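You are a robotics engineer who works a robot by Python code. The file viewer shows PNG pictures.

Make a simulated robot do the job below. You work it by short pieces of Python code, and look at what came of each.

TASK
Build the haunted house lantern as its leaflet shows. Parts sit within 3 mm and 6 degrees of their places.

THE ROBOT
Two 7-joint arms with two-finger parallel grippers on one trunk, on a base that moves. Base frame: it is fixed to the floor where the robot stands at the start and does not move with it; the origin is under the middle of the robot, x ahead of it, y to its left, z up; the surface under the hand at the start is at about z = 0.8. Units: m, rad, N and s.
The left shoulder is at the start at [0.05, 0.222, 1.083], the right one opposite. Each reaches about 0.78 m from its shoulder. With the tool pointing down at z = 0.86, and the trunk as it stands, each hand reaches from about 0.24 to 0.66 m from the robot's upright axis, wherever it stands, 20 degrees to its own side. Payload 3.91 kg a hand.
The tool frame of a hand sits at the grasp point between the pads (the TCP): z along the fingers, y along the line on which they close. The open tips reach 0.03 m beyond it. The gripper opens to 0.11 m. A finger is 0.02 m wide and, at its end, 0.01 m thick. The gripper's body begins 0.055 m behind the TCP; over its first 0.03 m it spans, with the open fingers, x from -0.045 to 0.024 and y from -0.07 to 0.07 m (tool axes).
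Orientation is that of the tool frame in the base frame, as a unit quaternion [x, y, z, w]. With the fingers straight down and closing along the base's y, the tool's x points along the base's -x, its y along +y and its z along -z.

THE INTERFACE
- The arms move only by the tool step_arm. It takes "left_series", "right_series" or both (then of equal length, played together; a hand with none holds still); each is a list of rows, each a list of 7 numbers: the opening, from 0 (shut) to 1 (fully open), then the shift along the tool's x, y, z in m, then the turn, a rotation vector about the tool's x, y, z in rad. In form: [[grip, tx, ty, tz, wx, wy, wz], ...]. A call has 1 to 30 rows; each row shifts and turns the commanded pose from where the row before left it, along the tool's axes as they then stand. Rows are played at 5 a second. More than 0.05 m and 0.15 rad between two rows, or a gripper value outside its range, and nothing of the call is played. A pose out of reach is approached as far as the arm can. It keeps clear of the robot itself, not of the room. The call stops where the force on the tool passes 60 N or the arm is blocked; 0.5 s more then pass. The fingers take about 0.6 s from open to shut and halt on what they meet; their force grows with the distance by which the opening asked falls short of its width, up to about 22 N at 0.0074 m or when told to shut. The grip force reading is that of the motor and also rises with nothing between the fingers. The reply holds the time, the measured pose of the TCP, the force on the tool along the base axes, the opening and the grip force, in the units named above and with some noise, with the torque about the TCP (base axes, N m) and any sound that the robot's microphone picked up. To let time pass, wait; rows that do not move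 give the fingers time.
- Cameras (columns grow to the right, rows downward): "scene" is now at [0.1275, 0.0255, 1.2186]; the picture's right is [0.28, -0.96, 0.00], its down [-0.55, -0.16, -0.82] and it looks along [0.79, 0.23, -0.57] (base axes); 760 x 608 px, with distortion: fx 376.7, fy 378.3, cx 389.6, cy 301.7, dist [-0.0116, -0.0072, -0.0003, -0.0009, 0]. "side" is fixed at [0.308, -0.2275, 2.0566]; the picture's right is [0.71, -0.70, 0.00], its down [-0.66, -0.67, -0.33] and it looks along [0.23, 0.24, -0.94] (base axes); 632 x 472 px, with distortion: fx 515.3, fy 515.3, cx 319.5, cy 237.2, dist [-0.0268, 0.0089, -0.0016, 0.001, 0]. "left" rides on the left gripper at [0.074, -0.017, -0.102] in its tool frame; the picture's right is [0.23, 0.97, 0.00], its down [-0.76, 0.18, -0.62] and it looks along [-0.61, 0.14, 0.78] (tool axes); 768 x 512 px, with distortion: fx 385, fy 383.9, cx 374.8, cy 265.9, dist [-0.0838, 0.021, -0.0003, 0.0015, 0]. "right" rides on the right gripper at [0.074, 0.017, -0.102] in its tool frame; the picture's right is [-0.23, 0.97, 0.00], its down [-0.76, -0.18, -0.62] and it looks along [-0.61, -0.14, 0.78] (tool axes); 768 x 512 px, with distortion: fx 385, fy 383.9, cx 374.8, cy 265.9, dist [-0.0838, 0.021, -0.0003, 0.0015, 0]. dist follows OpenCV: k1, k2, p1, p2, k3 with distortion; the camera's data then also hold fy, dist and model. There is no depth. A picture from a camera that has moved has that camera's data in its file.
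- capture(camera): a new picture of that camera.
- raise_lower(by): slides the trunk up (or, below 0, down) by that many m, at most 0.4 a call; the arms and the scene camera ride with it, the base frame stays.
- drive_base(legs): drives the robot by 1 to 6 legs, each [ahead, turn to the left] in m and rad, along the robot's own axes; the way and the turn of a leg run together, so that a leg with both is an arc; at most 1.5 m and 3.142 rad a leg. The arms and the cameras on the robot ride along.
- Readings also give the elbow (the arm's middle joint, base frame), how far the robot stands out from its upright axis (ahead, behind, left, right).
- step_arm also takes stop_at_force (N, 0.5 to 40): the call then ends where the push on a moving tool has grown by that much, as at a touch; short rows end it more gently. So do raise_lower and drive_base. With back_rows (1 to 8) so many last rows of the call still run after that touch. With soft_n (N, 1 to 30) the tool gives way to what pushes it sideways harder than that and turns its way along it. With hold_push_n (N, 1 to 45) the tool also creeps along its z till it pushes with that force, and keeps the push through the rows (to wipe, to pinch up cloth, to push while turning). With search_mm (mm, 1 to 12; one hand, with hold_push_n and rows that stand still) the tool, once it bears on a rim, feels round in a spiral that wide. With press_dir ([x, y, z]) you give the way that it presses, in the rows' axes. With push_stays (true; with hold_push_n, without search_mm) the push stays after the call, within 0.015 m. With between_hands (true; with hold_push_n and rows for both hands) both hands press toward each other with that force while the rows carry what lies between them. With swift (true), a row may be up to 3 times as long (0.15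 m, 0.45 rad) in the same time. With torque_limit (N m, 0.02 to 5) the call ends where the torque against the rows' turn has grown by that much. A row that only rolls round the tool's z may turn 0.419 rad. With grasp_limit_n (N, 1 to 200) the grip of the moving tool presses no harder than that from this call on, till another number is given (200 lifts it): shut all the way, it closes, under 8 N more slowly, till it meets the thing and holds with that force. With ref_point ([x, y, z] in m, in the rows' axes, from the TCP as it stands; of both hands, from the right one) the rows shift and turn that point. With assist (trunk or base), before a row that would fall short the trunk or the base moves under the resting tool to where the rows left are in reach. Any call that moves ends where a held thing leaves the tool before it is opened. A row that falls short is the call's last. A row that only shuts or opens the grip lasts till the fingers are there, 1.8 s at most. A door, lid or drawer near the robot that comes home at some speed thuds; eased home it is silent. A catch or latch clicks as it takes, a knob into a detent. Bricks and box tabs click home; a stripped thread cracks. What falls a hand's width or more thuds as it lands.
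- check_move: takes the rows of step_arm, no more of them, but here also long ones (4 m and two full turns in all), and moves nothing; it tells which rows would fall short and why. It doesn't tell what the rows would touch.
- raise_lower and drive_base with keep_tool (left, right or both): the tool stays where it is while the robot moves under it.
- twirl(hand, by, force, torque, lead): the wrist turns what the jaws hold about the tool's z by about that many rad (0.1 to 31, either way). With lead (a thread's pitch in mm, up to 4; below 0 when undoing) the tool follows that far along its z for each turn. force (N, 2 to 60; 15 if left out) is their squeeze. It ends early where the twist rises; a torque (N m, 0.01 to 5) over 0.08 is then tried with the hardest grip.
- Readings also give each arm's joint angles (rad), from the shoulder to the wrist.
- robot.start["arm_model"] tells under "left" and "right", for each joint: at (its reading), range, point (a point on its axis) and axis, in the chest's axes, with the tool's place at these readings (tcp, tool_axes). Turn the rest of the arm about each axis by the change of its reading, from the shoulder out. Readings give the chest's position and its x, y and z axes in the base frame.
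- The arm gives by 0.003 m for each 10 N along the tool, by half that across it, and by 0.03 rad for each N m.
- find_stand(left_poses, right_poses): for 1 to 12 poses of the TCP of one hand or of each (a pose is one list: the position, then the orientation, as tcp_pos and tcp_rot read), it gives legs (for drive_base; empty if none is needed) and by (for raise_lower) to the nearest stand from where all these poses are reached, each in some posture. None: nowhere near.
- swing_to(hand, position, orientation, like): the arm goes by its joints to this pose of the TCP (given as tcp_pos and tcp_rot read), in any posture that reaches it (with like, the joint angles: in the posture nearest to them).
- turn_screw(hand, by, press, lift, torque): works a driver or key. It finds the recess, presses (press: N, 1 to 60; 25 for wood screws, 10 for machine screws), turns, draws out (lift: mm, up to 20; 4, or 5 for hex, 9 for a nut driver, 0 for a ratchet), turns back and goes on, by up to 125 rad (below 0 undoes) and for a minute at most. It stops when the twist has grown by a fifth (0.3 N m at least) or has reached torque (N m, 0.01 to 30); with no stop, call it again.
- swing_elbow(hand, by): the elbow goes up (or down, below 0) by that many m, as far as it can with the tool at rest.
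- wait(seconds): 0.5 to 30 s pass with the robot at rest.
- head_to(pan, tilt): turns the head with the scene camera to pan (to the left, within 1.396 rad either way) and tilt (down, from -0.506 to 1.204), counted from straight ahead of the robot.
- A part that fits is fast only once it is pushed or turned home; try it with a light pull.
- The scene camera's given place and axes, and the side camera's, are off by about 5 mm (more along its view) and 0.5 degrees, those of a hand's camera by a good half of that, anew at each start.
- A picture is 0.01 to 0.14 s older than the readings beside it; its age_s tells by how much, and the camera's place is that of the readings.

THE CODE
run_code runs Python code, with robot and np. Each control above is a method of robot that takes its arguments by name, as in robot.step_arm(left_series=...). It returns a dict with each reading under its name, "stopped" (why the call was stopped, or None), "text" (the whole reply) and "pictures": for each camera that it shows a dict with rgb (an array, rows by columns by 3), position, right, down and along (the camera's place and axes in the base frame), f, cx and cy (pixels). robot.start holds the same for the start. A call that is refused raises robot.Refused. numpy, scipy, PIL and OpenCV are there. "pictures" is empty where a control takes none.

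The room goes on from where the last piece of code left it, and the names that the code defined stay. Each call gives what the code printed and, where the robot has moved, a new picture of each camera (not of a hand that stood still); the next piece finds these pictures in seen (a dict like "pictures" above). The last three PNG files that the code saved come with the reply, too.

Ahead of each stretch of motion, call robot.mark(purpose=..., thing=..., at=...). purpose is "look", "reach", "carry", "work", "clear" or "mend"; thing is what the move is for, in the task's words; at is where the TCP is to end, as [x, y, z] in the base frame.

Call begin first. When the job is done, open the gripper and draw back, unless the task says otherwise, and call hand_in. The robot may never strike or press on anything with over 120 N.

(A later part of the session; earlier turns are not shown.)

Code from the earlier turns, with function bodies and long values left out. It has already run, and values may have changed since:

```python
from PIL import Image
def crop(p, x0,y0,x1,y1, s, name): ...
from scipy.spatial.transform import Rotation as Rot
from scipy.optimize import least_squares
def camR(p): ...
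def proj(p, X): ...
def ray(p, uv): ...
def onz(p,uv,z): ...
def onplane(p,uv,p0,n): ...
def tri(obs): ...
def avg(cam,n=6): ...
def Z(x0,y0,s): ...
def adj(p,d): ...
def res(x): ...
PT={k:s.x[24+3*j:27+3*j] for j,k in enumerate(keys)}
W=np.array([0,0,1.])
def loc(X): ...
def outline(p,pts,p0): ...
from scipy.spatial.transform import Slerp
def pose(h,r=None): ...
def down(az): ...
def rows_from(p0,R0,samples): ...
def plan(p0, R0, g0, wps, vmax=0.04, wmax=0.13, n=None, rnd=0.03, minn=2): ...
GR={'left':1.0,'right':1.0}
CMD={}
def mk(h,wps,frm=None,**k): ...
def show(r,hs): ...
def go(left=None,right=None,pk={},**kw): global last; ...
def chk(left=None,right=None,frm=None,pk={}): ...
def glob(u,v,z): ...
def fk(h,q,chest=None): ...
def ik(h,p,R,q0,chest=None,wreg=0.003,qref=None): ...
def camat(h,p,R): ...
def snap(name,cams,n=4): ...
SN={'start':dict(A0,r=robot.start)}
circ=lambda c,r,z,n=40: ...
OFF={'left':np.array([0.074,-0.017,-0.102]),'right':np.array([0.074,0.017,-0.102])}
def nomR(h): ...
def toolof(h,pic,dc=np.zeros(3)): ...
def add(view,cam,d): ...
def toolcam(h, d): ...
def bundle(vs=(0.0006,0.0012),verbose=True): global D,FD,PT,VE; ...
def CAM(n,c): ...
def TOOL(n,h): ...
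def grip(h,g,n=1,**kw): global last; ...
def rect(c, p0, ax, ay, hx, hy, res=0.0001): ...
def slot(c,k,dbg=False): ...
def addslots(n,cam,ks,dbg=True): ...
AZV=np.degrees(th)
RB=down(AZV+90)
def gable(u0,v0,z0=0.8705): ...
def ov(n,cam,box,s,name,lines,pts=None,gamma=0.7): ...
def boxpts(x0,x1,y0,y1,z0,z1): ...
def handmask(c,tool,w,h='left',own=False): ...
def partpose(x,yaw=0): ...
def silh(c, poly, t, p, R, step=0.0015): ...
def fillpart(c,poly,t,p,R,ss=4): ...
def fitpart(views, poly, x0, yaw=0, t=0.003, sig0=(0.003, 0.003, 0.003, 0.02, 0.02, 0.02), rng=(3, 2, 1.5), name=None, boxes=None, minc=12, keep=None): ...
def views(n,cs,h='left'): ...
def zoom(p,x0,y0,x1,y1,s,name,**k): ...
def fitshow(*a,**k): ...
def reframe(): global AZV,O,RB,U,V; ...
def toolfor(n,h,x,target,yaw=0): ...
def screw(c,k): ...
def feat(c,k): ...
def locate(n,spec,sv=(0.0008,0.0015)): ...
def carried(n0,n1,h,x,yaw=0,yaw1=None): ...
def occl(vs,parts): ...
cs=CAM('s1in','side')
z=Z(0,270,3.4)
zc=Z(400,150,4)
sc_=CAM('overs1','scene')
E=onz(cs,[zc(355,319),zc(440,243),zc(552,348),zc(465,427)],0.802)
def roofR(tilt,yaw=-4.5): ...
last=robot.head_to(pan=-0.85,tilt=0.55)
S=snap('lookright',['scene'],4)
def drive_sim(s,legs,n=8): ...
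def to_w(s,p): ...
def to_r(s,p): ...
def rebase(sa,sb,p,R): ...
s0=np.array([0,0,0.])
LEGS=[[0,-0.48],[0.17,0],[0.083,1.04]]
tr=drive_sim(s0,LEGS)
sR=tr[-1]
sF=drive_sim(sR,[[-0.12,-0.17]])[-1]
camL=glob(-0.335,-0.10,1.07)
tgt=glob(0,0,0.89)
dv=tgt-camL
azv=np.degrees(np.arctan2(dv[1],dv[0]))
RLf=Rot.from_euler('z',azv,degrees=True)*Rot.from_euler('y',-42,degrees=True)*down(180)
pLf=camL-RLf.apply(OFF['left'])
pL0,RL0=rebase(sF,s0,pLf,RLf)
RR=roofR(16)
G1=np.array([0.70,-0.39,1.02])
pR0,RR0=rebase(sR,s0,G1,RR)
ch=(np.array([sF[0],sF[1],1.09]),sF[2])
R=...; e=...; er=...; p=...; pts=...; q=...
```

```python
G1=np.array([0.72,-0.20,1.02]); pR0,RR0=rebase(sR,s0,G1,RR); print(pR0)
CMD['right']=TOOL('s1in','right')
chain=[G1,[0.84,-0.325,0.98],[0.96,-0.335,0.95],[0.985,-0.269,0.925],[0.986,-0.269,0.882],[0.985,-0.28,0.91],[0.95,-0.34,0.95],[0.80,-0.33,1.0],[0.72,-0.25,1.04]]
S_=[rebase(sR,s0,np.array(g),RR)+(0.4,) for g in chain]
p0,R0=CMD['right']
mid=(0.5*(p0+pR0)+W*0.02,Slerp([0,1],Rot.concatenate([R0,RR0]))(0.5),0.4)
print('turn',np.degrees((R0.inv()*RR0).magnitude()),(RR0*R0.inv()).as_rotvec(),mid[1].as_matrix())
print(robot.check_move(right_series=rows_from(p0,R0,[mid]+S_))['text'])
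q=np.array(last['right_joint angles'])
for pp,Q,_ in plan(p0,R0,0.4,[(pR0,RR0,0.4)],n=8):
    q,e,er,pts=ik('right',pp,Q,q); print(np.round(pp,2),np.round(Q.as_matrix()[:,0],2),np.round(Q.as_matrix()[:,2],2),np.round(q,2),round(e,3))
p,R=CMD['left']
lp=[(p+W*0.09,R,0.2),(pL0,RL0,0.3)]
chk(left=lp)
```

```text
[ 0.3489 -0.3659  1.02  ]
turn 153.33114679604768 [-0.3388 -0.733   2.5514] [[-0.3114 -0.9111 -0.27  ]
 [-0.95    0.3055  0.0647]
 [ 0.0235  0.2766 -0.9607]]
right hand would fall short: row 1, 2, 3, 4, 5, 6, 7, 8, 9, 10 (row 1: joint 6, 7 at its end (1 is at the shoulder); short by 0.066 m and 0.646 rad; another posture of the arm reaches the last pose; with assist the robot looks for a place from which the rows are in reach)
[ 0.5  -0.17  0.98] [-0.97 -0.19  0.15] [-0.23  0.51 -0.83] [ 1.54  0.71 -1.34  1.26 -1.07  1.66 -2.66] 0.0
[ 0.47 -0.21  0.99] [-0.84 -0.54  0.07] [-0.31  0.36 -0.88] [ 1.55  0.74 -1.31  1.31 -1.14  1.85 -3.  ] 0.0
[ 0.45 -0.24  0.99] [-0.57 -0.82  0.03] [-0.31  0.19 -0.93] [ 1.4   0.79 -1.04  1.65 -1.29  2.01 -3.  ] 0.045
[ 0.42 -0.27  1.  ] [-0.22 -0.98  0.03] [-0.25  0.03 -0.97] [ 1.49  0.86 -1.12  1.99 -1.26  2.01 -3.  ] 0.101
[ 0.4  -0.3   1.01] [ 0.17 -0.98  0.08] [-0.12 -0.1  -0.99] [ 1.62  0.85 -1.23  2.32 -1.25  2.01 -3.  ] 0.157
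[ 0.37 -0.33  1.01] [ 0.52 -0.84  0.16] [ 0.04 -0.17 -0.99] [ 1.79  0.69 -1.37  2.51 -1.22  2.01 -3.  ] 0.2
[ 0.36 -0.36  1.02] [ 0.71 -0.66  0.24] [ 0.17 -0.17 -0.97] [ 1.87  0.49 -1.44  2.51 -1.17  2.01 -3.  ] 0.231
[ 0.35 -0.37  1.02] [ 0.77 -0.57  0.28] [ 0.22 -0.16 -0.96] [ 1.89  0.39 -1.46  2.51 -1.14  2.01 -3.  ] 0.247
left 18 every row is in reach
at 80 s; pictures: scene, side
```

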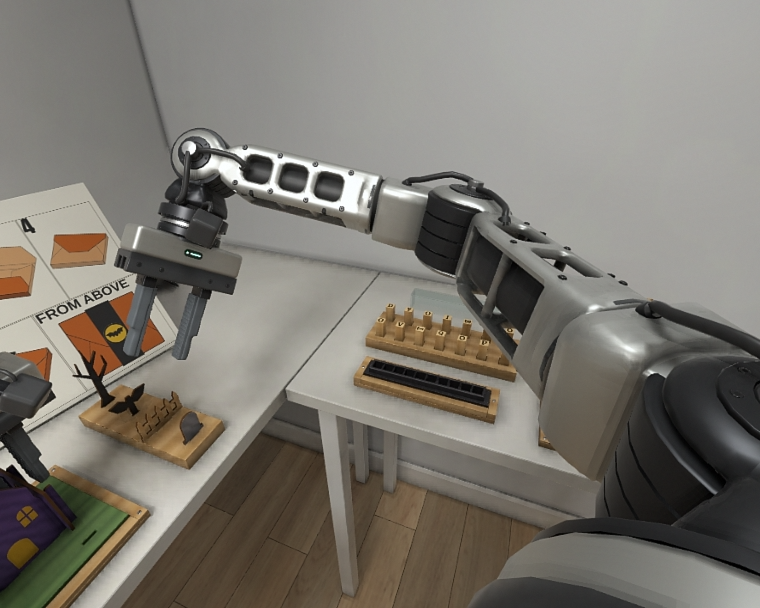

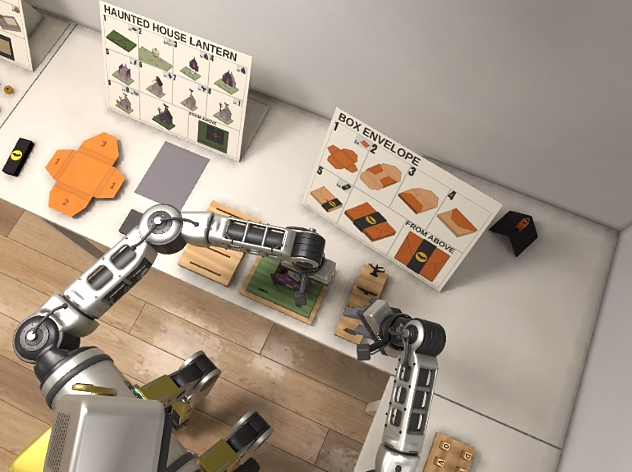

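```python
p0,R0=CMD['right']
rp=[(p0+(pR0-p0)*0.33+W*0.01,Rot.from_euler('x',20,degrees=True)*down(108),0.36),(p0+(pR0-p0)*0.66+W*0.005,Rot.from_euler('y',-6,degrees=True)*down(36),0.36),(pR0,RR0,0.36)]
print(robot.check_move(right_series=rows_from(p0,R0,rp+S_[1:]))['text'])
q=np.array(last['right_joint angles'])
for pp,Q,_ in plan(p0,R0,0.4,rp,n=10):
    q,e,er,pts=ik('right',pp,Q,q); print(np.round(pp,2),np.round(Q.as_matrix()[:,0],2),np.round(Q.as_matrix()[:,2],2),np.round(q,2),round(e,3),'cam',np.round(loc(pp+Q.apply(OFF['right']))[0],2))
print(len(mk('right',rp,wmax=0.138)))
```

```text
every row is in reach
[ 0.5  -0.17  0.98] [-0.94  0.21  0.27] [-0.12  0.55 -0.83] [ 1.55  0.78 -1.37  1.37 -1.07  1.52 -2.22] 0.0 cam [ 0.2  -0.14  1.1 ]
[ 0.48 -0.2   0.99] [-0.73  0.58  0.35] [-0.04  0.47 -0.88] [ 1.62  0.9  -1.42  1.54 -1.13  1.49 -1.73] 0.0 cam [ 0.19 -0.15  1.11]
[ 0.46 -0.22  1.  ] [-0.39  0.86  0.34] [-0.    0.37 -0.93] [ 1.71  0.97 -1.47  1.65 -1.19  1.53 -1.25] 0.0 cam [ 0.2  -0.14  1.12]
[ 0.44 -0.25  1.  ] [0.02 0.96 0.27] [ 0.07  0.27 -0.96] [ 1.77  1.06 -1.5   1.79 -1.27  1.55 -0.78] 0.0 cam [ 0.21 -0.14  1.12]
[ 0.42 -0.27  1.01] [0.44 0.88 0.18] [ 0.12  0.15 -0.98] [ 1.83  1.13 -1.53  1.9  -1.36  1.6  -0.31] 0.0 cam [ 0.23 -0.14  1.12]
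[ 0.41 -0.29  1.01] [0.77 0.63 0.09] [ 0.11  0.02 -0.99] [ 1.88  1.16 -1.56  1.96 -1.41  1.71  0.13] 0.0 cam [ 0.27 -0.15  1.12]
[ 0.39 -0.32  1.01] [0.96 0.24 0.15] [ 0.16 -0.03 -0.99] [ 1.91  1.27 -1.56  2.05 -1.46  1.73  0.55] 0.0 cam [ 0.31 -0.19  1.13]
[ 0.37 -0.34  1.02] [ 0.96 -0.18  0.22] [ 0.21 -0.09 -0.97] [ 1.93  1.37 -1.55  2.14 -1.52  1.76  0.95] 0.0 cam [ 0.34 -0.24  1.13]
[ 0.35 -0.36  1.02] [ 0.85 -0.47  0.26] [ 0.22 -0.14 -0.97] [ 1.95  1.43 -1.54  2.18 -1.55  1.8   1.23] 0.0 cam [ 0.36 -0.27  1.14]
[ 0.35 -0.37  1.02] [ 0.77 -0.57  0.28] [ 0.22 -0.16 -0.96] [ 1.96  1.45 -1.54  2.2  -1.57  1.82  1.35] 0.0 cam [ 0.37 -0.29  1.14]
29
at 80 s; pictures: scene, side
```

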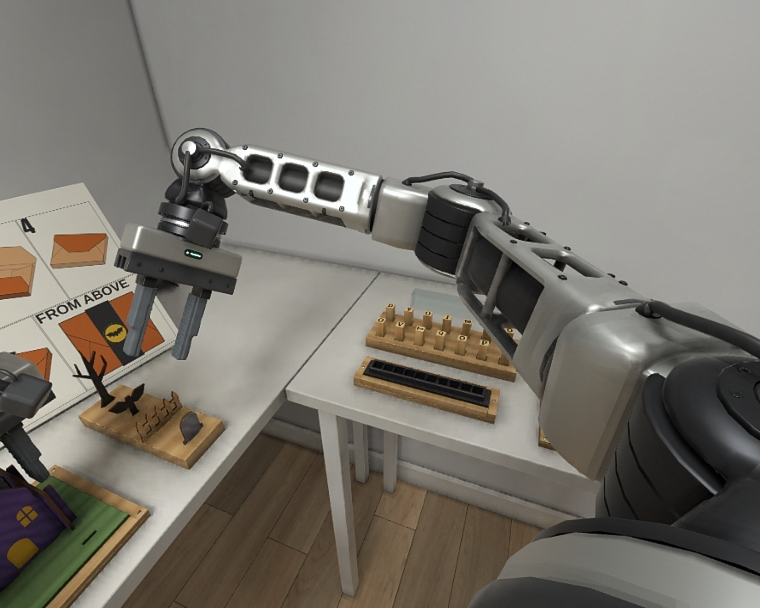

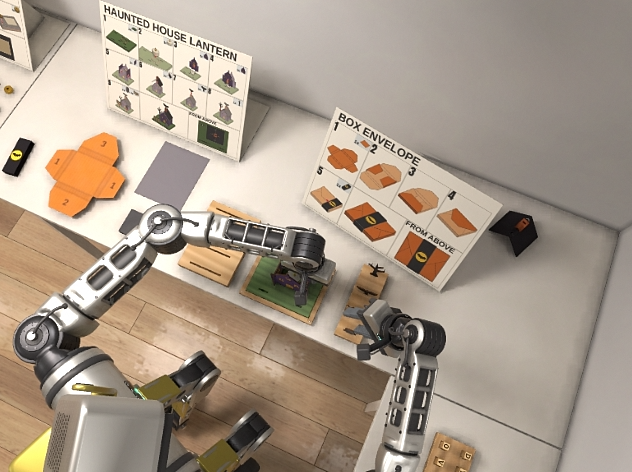

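```python
p,R=CMD['left']
robot.mark(purpose='clear',thing='right side wall',at=pL0.tolist())
go(left=[(p+W*0.11,R,0.2),(pL0,RL0,0.3)],right=rp,pk=dict(wmax=0.138,rnd=0.02))
print(last['stands out'],last['right_elbow'],last['left_elbow'])
S=snap('parked',['left'],3)
```

```text
left pos [0.3768 0.2367 1.046 ] loc [-227.   -52.8 1046. ] az 105.19 z [ 0.1821 -0.6371 -0.749 ] w 0.0324 gf 0.0 F [0.2, 0.4, -1.0]  T [0.0, 0.01, 0.04] q [1.417, 1.401, -1.065, 2.059, 2.129, -1.293, -0.616]
right pos [ 0.3495 -0.3659  1.0217] loc [ 324.5 -297.3 1021.7] az -36.74 z [ 0.2213 -0.1632 -0.9615] w 0.0393 gf 0.1 F [-0.1, -0.3, 0.5]  T [0.03, 0.04, 0.01] q [1.888, 1.45, -1.477, 2.197, -1.574, 1.826, 1.354]
t 86.2 stopped None chest [0.0011, 0.0002, 1.0933] ["left joints allow a turn about the tool's z of: [2.443, -3.665]", "right joints allow a turn about the tool's z of: [1.571, -4.363]"]
[0.426, 0.293, 0.578, 0.578] [0.1049, -0.5171, 1.1123] [0.1197, 0.5147, 1.0927]
left cam in tool [ 0.0738 -0.0156 -0.1035] [-0.6065  0.1443  0.7819] fk-reading [ 0.0019  0.0002 -0.0012]
at 86 s; pictures: scene, right, left, side
```

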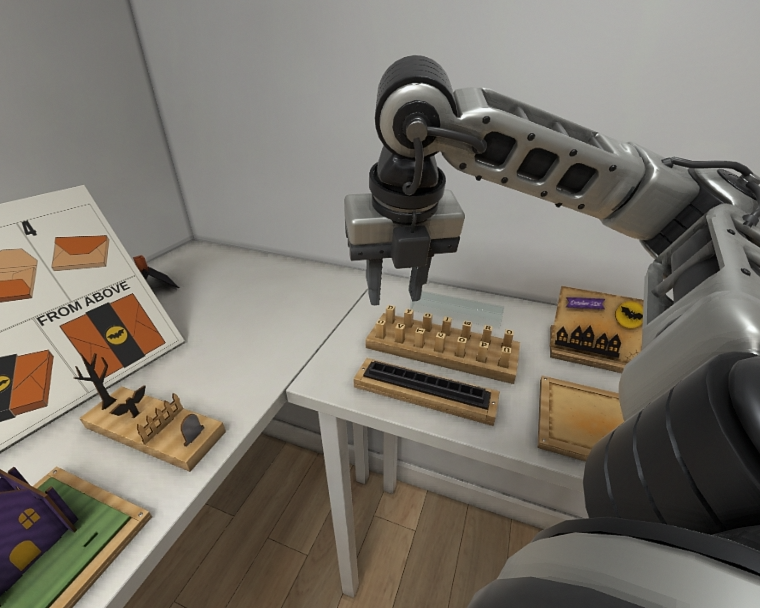

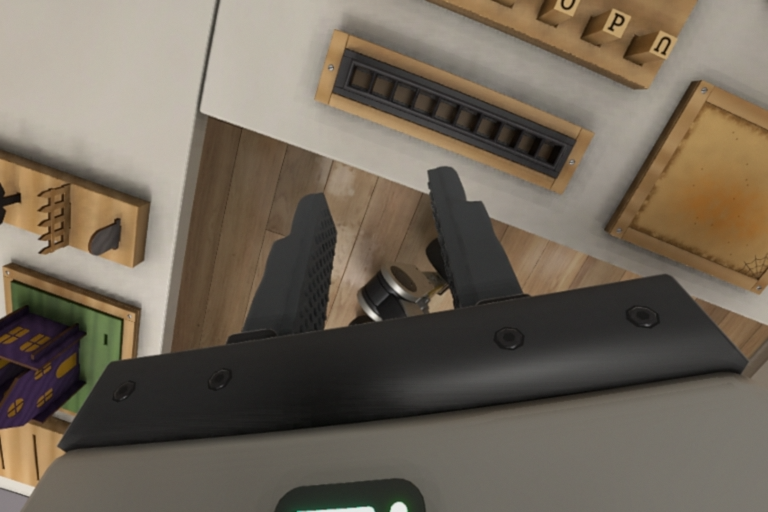

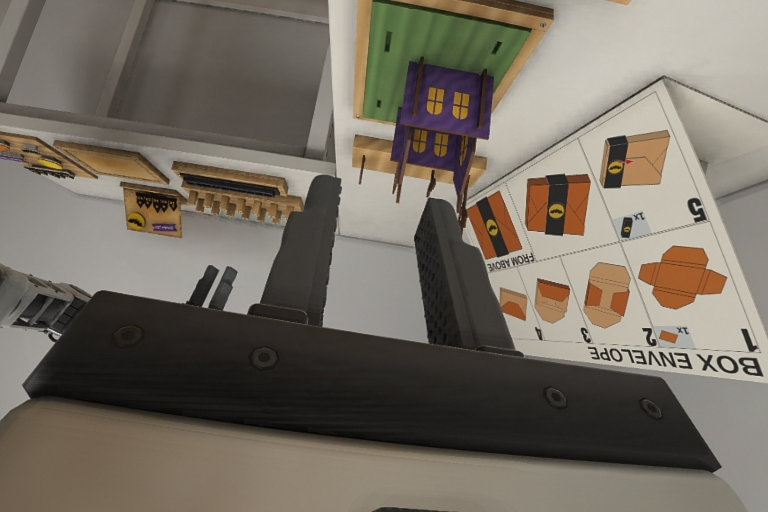

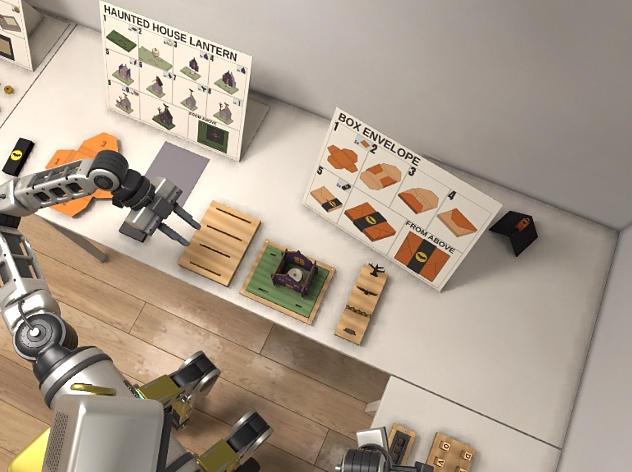

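```python
SN['parked']['scene']=avg('scene',3); SN['parked']['right']=avg('right',3); SN['parked']['side']=avg('side',3)
X,e=tri([(CAM('parked','scene'),(559,287)),(CAM('parked','left'),(182,237))]); print('card top',X,e)
if X[2]<0.95:
    robot.mark(purpose='reach',thing='roof',at=[0.986,-0.269,0.882])
    last=robot.drive_base(legs=[[0,-0.48],[0.172,0],[0.083,1.04]])
    show(last,['left','right']); print(last['robot x, y, heading'],last['chest axes'],last['right_elbow'])
    CMD.clear()
    S=snap('roofstand',['left','right','scene','side'],3)
```

```text
card top [ 0.2593 -0.7145  0.898 ] [array([-0.3, -0.5]), array([-0.3, -0.4])]
left pos [0.42   0.3285 1.0448] loc [-296.8   20.8 1044.8] az 137.82 z [ 0.498  -0.4393 -0.7476] w 0.0324 gf 0.1 F [-0.3, 0.6, 1.3]  T [-0.02, -0.03, 0.01] q [1.415, 1.401, -1.063, 2.061, 2.128, -1.292, -0.614]
right pos [ 0.7205 -0.1921  1.022 ] loc [ 297.4  111.5 1022. ] az -4.15 z [ 0.2708 -0.0217 -0.9624] w 0.0393 gf 0.1 F [-0.2, 0.2, 0.2]  T [-0.02, 0.0, -0.03] q [1.883, 1.449, -1.473, 2.197, -1.574, 1.829, 1.356]
t 91.8 stopped None chest [0.23, -0.0731, 1.0936] []
[0.2313, -0.0738, 0.574] [[0.8423, 0.5391, 0.0001], [-0.5391, 0.8423, 0.0], [-0.0001, -0.0001, 1.0]] [0.5932, -0.4526, 1.1148]
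left cam in tool [ 0.0729 -0.0158 -0.1025] [-0.6058  0.1413  0.7828] fk-reading [0.0004 0.0008 0.0002]
right cam in tool [ 0.0736  0.0185 -0.1008] [-0.6065 -0.1397  0.7827] fk-reading [ 0.0004 -0.0006 -0.0008]
at 92 s; pictures: scene, right, left, side
```

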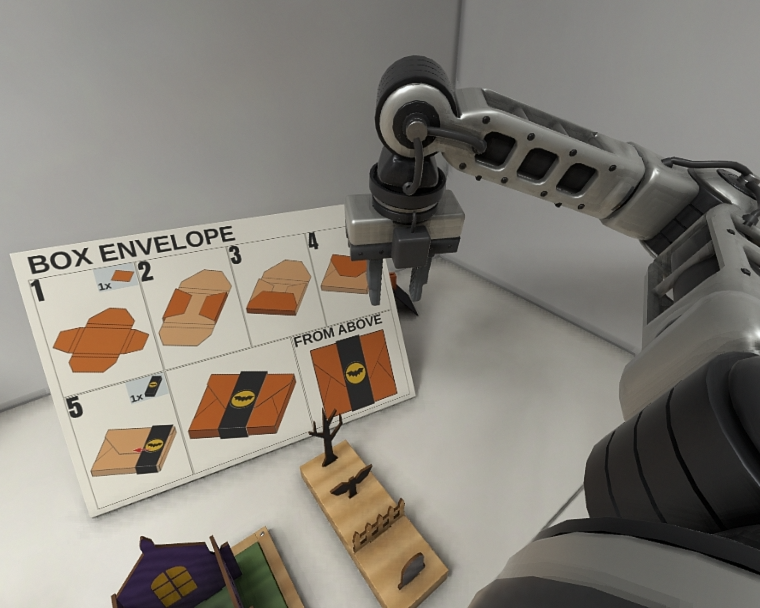

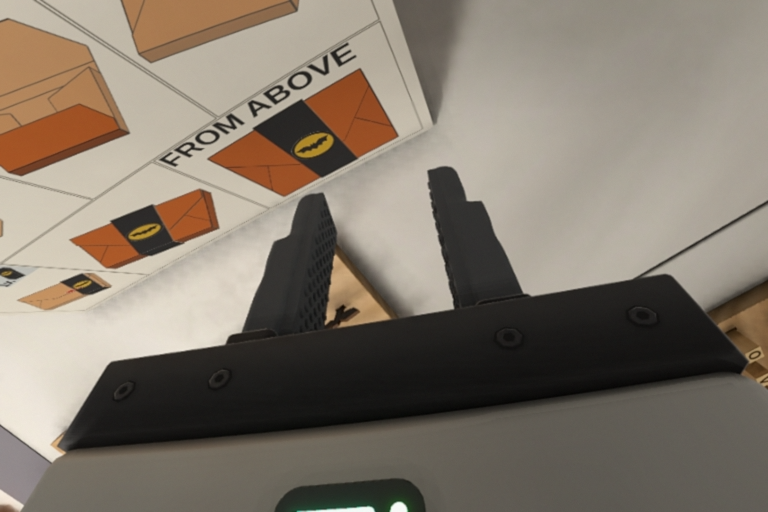

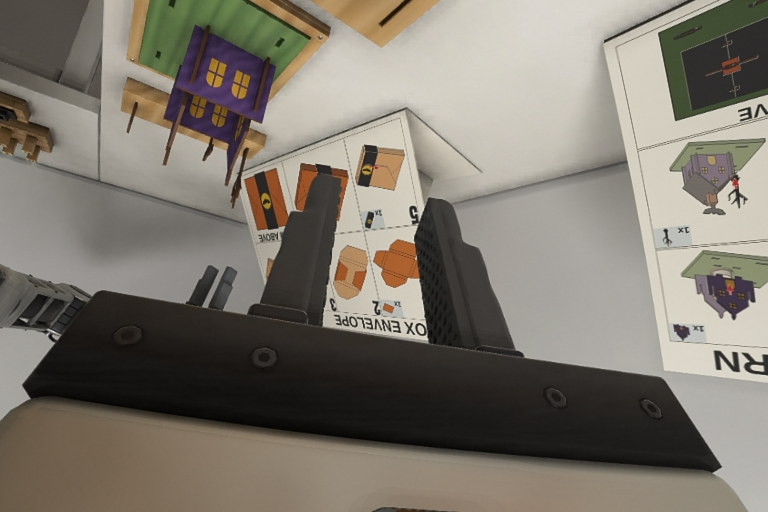

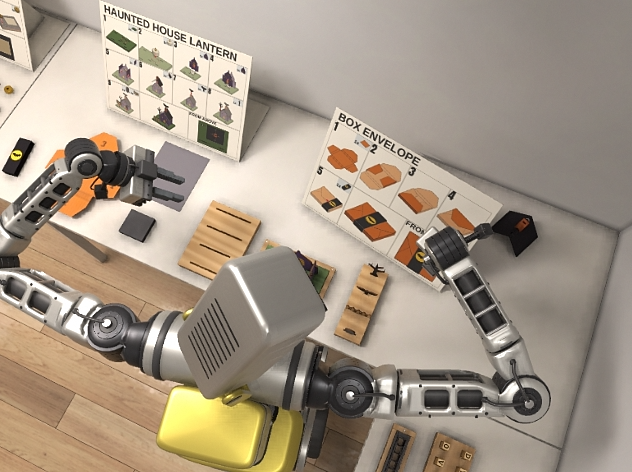

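```python
LB=np.array([0.7396,-0.2382,0.8]); LT=np.array([0.8863,-0.2063,1.0637])
c=CAM('roofstand','right'); print(onz(c,[(433,125)],0.8),LB)
c=CAM('roofstand','scene'); print(onz(c,[(415.5,396.5)],0.8),proj(c,E))
zoom(c,360,240,440,330,10,'a.png',pts=proj(c,E),gamma=0.7)
c=CAM('roofstand','left'); zoom(c,110,0,350,210,5,'b.png',step=20,pts=proj(c,[PT[k] for k in ['sFL','sNR','tree','fence','tomb']]+[glob(0,0.03,0.9418),glob(0,-0.03,0.9418)]),gamma=0.7)
zoom(CAM('roofstand','left'),640,0,768,230,5,'c.png',step=50)
CMD['right']=TOOL('roofstand','right'); print(CMD['right'][0])
path=[([0.80,-0.315,0.995],RR,0.38),([0.955,-0.335,0.955],RR,0.4),([0.984,-0.272,0.93],RR,0.4)]
chk(right=path+[([0.988,-0.27,0.882],RR,0.4)],pk=dict(vmax=0.03))
```

```text
[[ 0.7371 -0.2346  0.8   ]] [ 0.7396 -0.2382  0.8   ]
[[ 0.7401 -0.2343  0.8   ]] [[371.7714 319.4173]
 [365.5584 298.0655]
 [409.1406 293.511 ]
 [418.8311 314.3056]]
[ 0.7204 -0.1938  1.0206]
right 16 every row is in reach
at 92 s; pictures: scene, side, a.png, b.png, c.png
```

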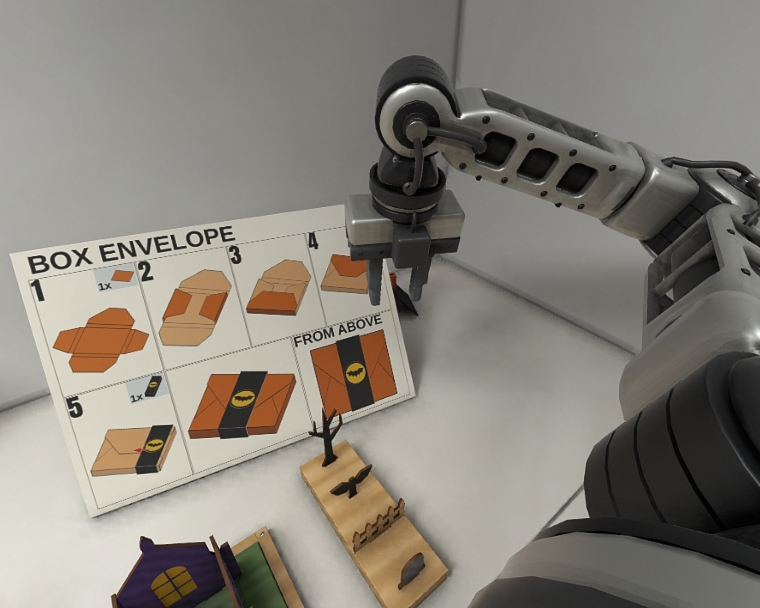

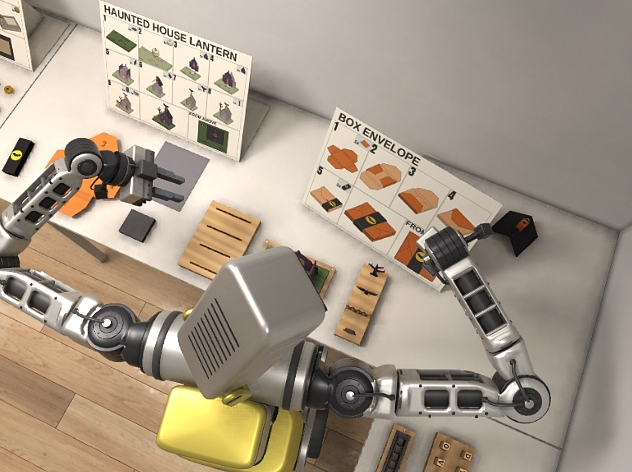

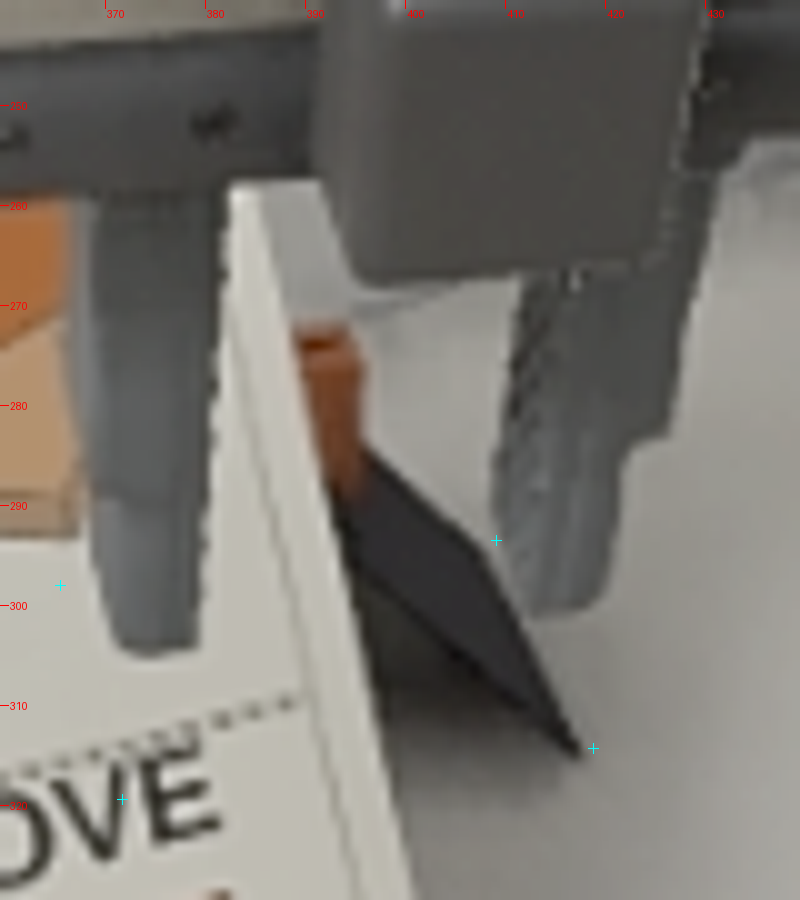

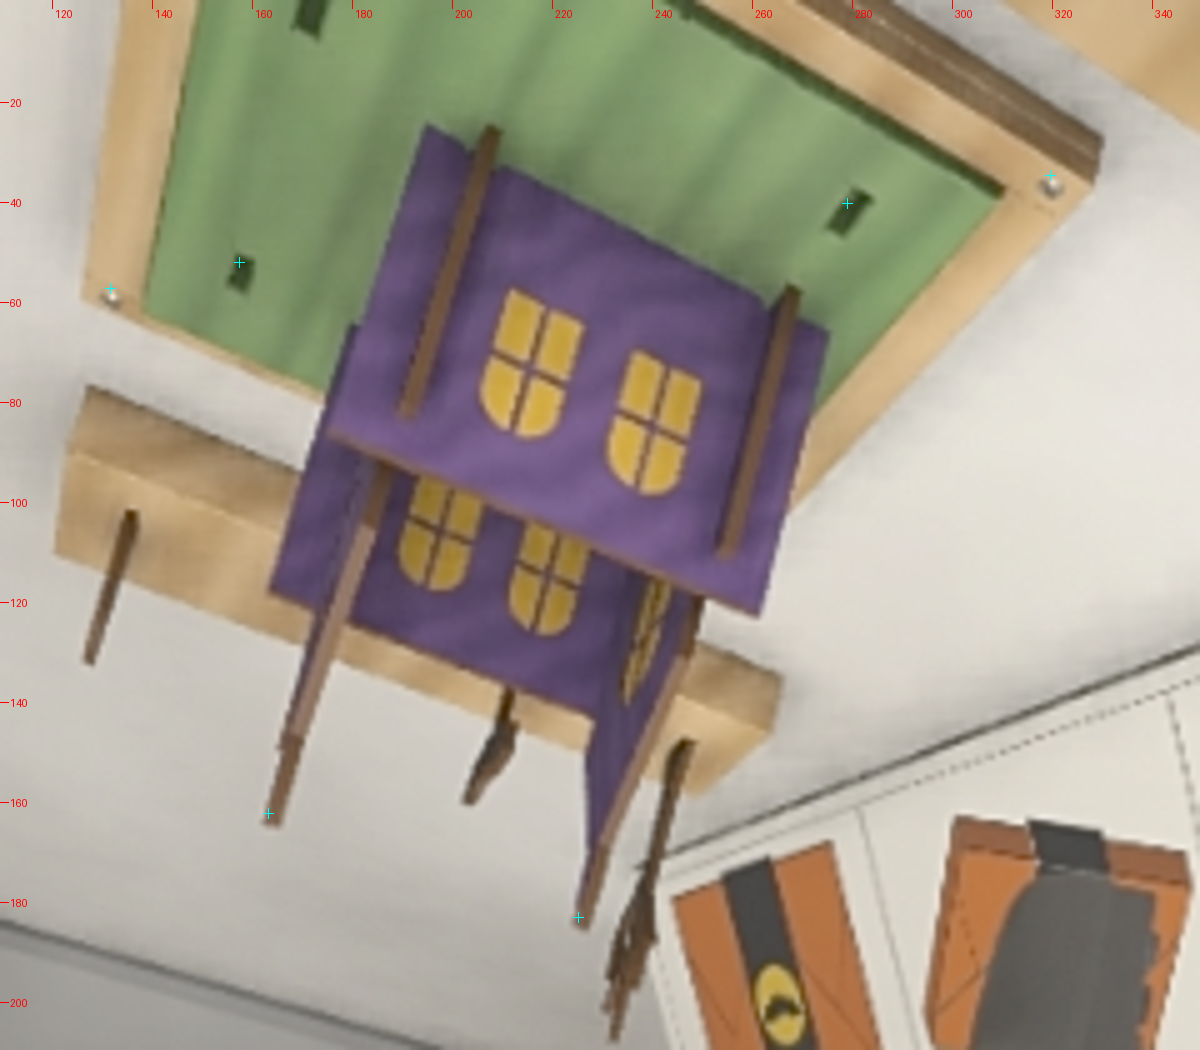

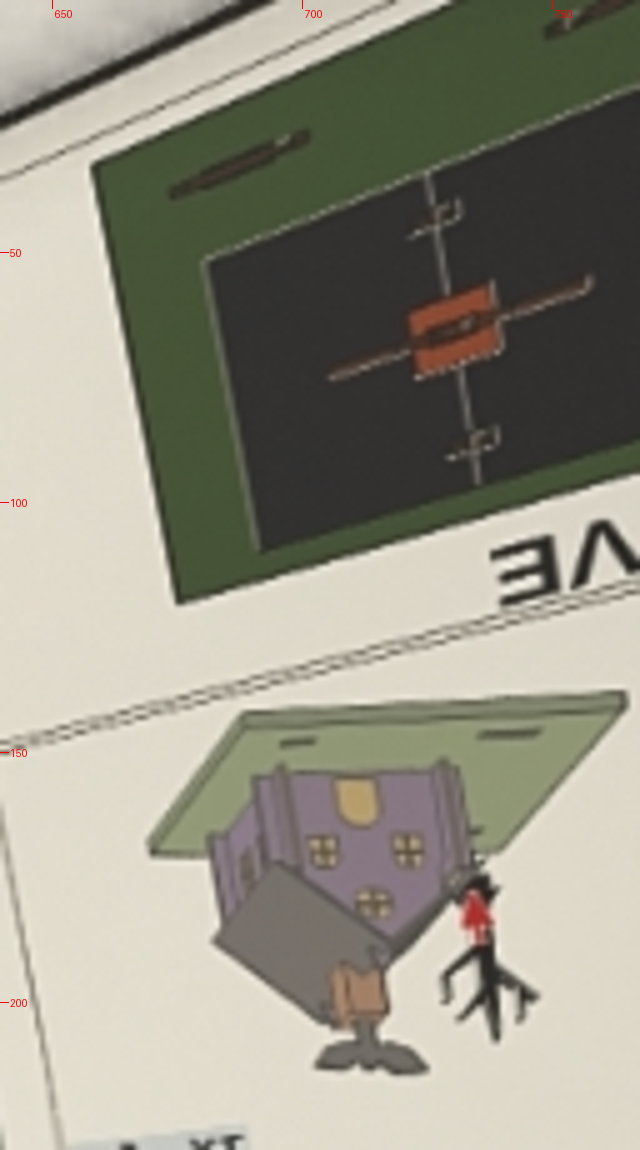

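```python
robot.mark(purpose='reach',thing='roof',at=[0.987,-0.268,0.882])
go(right=path,pk=dict(vmax=0.028,rnd=0.03))
print(last['right_elbow'],fk('right',last['right_joint angles'])[2][5])
S=snap('overroof',['right','scene','side'],4)
c=CAM('overroof','right'); zoom(c,220,20,560,330,4,'a.png',step=20,gamma=0.45,pts=proj(c,E))
zoom(CAM('overroof','scene'),330,170,480,340,6,'b.png',gamma=0.7)
print(TOOL('overroof','right')[0])
```

```text
right pos [ 0.9846 -0.2712  0.9305] loc [467.1 328.8 930.5] az -4.39 z [ 0.2767 -0.0225 -0.9607] w 0.0443 gf 0.1 F [0.2, 0.6, 0.8]  T [-0.01, 0.0, 0.0] q [1.672, 1.086, -1.634, 0.927, -1.684, 1.37, 0.497]
t 95.4 stopped None chest [0.2304, -0.0747, 1.0841] ["right joints allow a turn about the tool's z of: [2.443, -3.491]"]
[0.6604, -0.362, 1.0976] [ 0.9322 -0.2687  1.1133]
right cam in tool [ 0.073  0.017 -0.102] [-0.607  -0.141   0.7821] fk-reading [ 0.0006 -0.0018  0.0004]
[ 0.9836 -0.2711  0.9302]
at 95 s; pictures: scene, right, side, a.png, b.png
```

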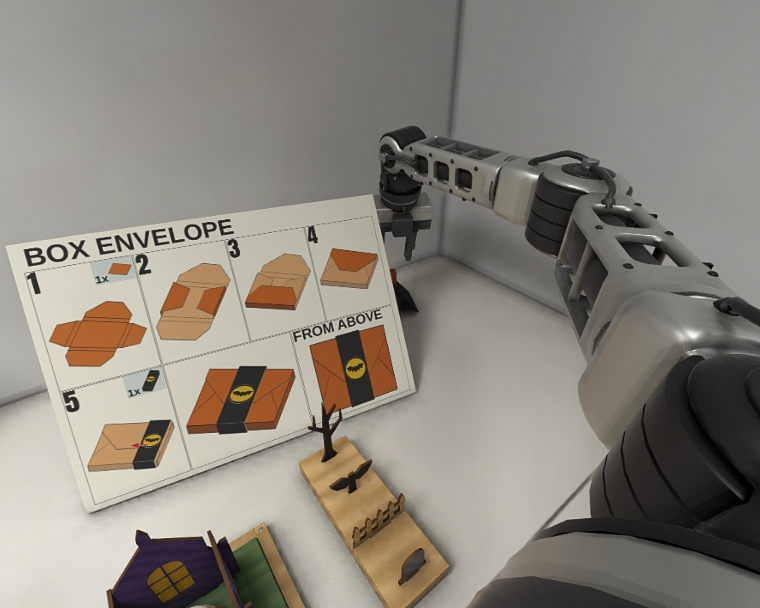

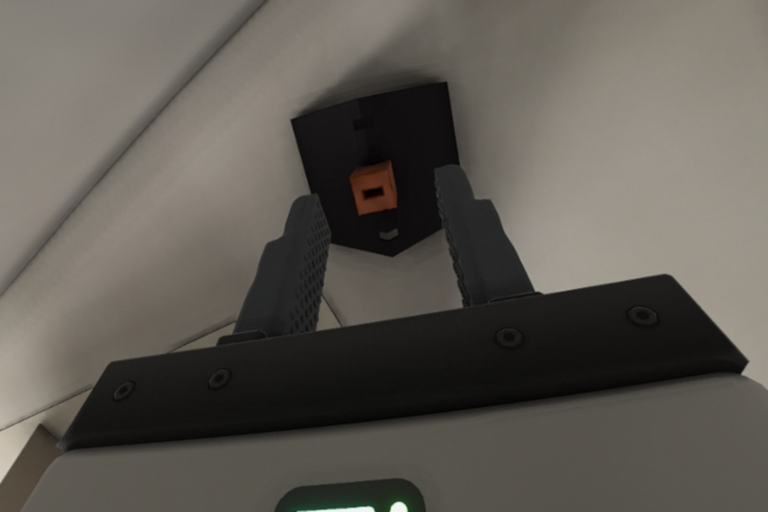

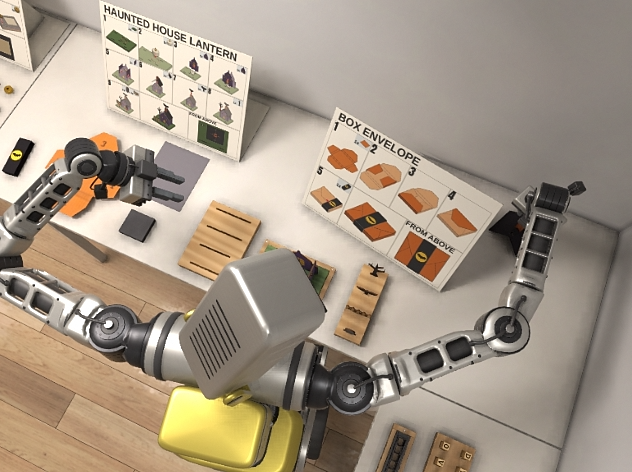

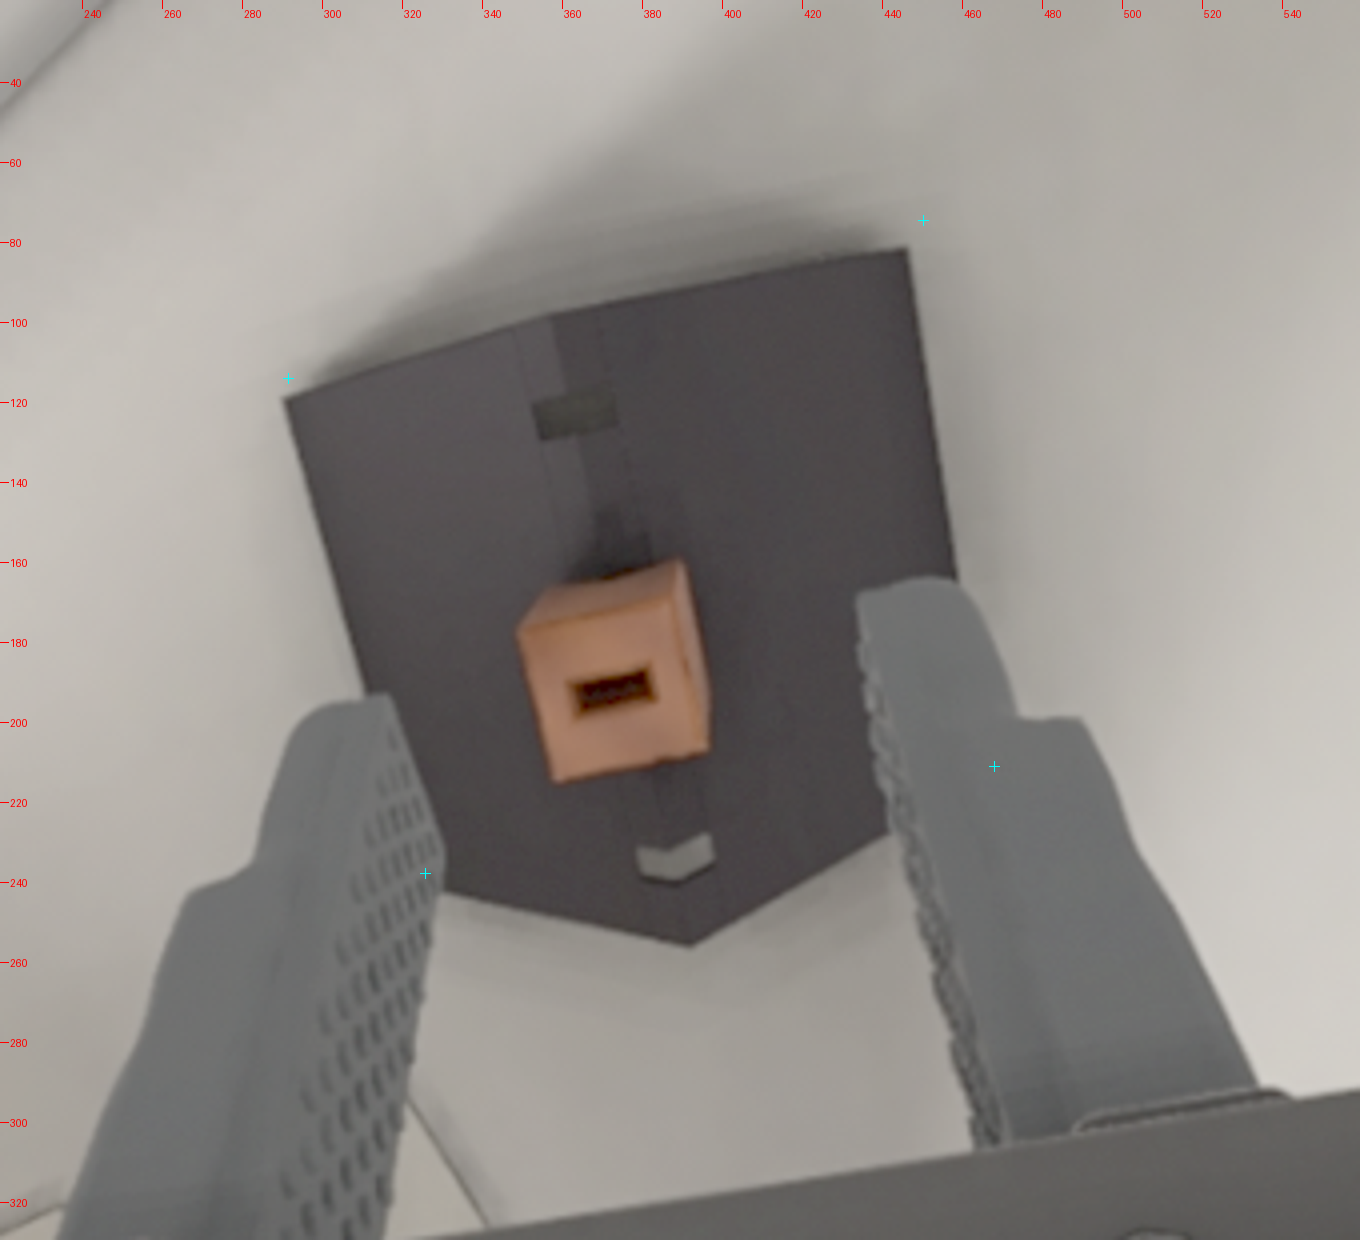

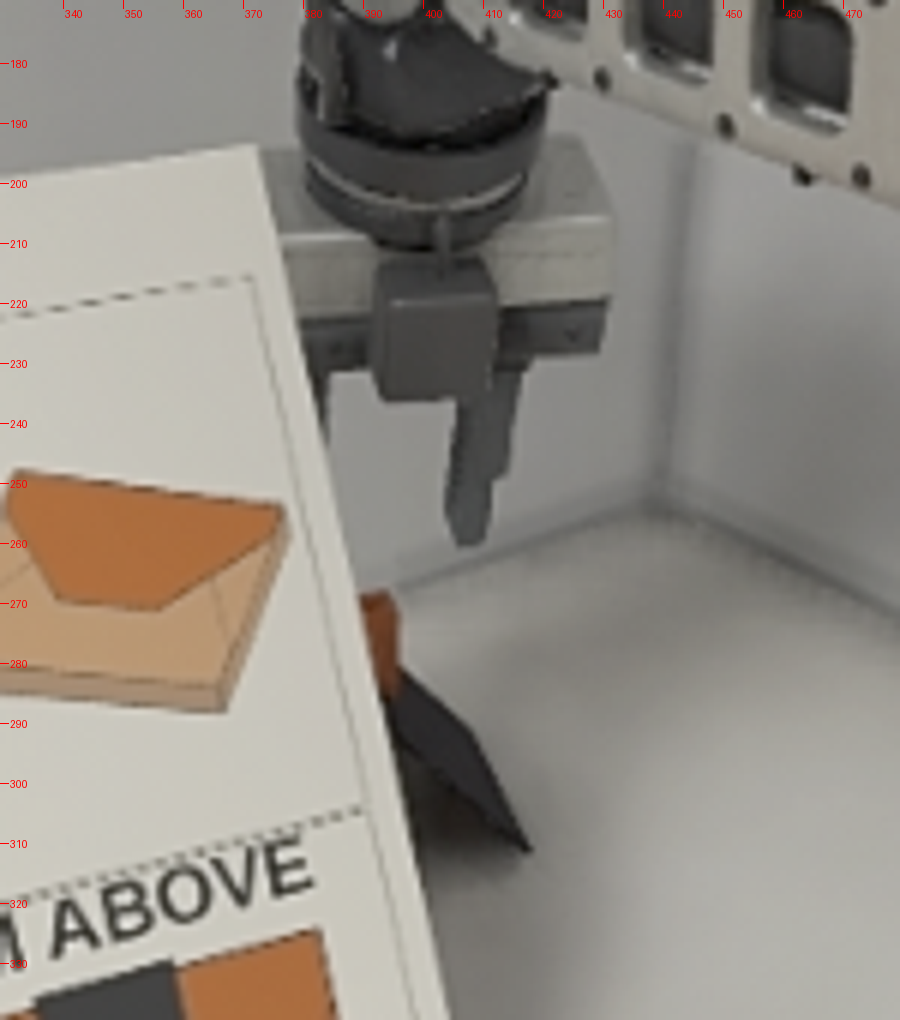

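```python
def roofpts(g):
    a,b,hr,hc,cu,cv,hu,hv,su,sv=g; sl=hr/a
    return {'eFL':[-a,b,-hr],'eFR':[a,b,-hr],'eNL':[-a,-b,-hr],'eNR':[a,-b,-hr],'rF':[0,b,0],'rN':[0,-b,0],
     'cFL':[-cu,cv,hc],'cFR':[cu,cv,hc],'cNR':[cu,-cv,hc],'cNL':[-cu,-cv,hc],'bFL':[-cu,cv,-cu*sl],'bFR':[cu,cv,-cu*sl],
     'h1':[-hu,0.03+hv,-hu*sl],'h2':[hu,0.03+hv,-hu*sl],'h3':[hu,0.03-hv,-hu*sl],'h4':[-hu,0.03-hv,-hu*sl],
     'n3':[hu,-0.03+hv,-hu*sl],'n4':[-hu,-0.03+hv,-hu*sl],'nr':[0,-0.03+hv,0],
     's1':[-su,sv,hc],'s2':[su,sv,hc],'s3':[su,-sv,hc],'s4':[-su,-sv,hc],'sc':[0,0,hc]}
z=Z(220,20,4); zs=Z(360,240,10)
o1={k:z(*v) for k,v in {'eFL':(284,399),'eFR':(908,247),'rF':(550,315),'rN':(692,947),'cFL':(516,629),'cFR':(670,598),'cNR':(706,751),'cNL':(555,784),'bFL':(545,589),'bFR':(683,558),'h1':(531,401),'h2':(613,387),'h3':(621,426),'h4':(540,442),'n4':(636,846),'n3':(710,832),'nr':(668,850),'s1':(567,682),'s2':(650,662),'s3':(658,701),'s4':(575,719)}.items()}
o2={'eNL':zc(355,319),'eFL':zc(440,243),'eFR':zc(552,348),'eNR':zc(465,427),'rN':zc(436,345),'rF':zc(527,264),'sc':zc(497,290)}
o3={'eNR':zs(585,760),'eFR':zs(483,550),'sc':zs(318,343)}
c1,c2,c3=CAM('overroof','right'),CAM('s1in','side'),CAM('roofstand','scene')
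def f(x):
    P=roofpts(x[4:14]); R=Rot.from_euler('z',x[3]-np.pi/2); w=lambda k:x[:3]+R.apply(P[k])
    r=[(proj(c1,w(k))[0]-uv)/0.5 for k,uv in o1.items()]+[(proj(c2,w(k))[0]+x[14:16]-uv)/0.4 for k,uv in o2.items()]+[(proj(c3,w(k))[0]+x[16:18]-uv)/0.4 for k,uv in o3.items()]
    return np.concatenate(r+[x[14:18]/1.5,[(x[2]-x[6]-0.8015)/0.0015]])
s=least_squares(f,[0.991,-0.268,0.851,-0.08,0.049,0.041,0.049,0.029,0.009,0.009,0.005,0.0025,0.005,0.002,0,0,0,0],loss='soft_l1',x_scale=[.001]*3+[.01]+[.001]*10+[1]*4)
print(s.cost,s.x[:3],np.degrees(s.x[3]),s.x[4:14]*1000,s.x[14:]); print(np.round(s.fun,1))
RG=s.x[4:14]; roof0=s.x[:3]; ryaw=np.degrees(s.x[3])
```

```text
16.133714614767975 [ 0.9916 -0.2673  0.8519] -4.115093061386529 [48.9525 41.6281 53.2343 24.0416  9.0785  9.0449  5.239   2.5286  4.8754  2.2194] [ 1.6804 -0.4866 -0.2027 -1.1378]
[-0.8 -0.9 -1.2 -0.1 -0.1  0.6 -0.8  0.   0.6  1.2  2.3 -0.4  0.5  0.4 -0.3 -0.6  1.5 -1.1 -0.8 -0.2 -0.1  0.3 -0.5 -2.3 -0.1 -1.3  0.1  0.1 -1.3 -0.  -1.2
 -0.3  0.6  0.7  0.1  0.   0.4  1.2  0.5  0.6  0.5  0.2 -0.4  0.  -0.2 -0.5 -0.8 -0.4  0.4  0.1  1.5  0.2 -0.3  0.2  0.2  0.5  0.4 -0.5  0.5 -0.1 -1.2  1.1
  1.1 -0.3 -0.1 -0.8 -1.9]
at 95 s; pictures: none, as the robot has not moved
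```

```python
RR=roofR(16,ryaw); zt=RR.apply([0,0,1])
tip=roof0+np.array([0,0,0.011]); tip=tip+zt*(0.012/-zt[2]); tg=tip-zt*0.03; print(tg)
CMD['right']=TOOL('overroof','right')
go(right=[(tg+W*0.028-np.array([0.001,0,0]),RR,0.36),(tg,RR,0.3)],pk=dict(vmax=0.01,rnd=0.005),stop_at_force=4)
S=snap('atroof',['right','scene','side'],4)
p,R=TOOL('atroof','right'); print(p)
def roofw(p,R,ks=None): P=roofpts(RG); return np.array([p+R.apply(P[k]) for k in (ks or P)])
c=CAM('atroof','right'); zoom(c,220,20,560,330,4,'a.png',step=20,gamma=0.45,pts=proj(c,roofw(roof0,Rot.from_euler('z',ryaw-90,degrees=True))))
zoom(CAM('atroof','scene'),330,140,480,330,5,'b.png',gamma=0.7)
```

```text
[ 0.9867 -0.2669  0.8797]
right pos [ 0.9877 -0.2663  0.8793] loc [463.7 333.5 879.3] az -4.37 z [ 0.2687 -0.0242 -0.9629] w 0.0333 gf 0.1 F [-0.2, 0.0, 0.5]  T [0.01, -0.03, -0.01] q [1.555, 1.059, -1.635, 0.894, -1.66, 1.264, 0.503]
t 98.2 stopped None chest [0.2305, -0.0746, 1.0841] ["right joints allow a turn about the tool's z of: [2.443, -3.491]"]
right cam in tool [ 0.0725  0.0162 -0.1021] [-0.6071 -0.1449  0.7813] fk-reading [ 0.0001 -0.0004 -0.    ]
[ 0.9863 -0.2649  0.879 ]
at 98 s; pictures: scene, right, side, a.png, b.png
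```

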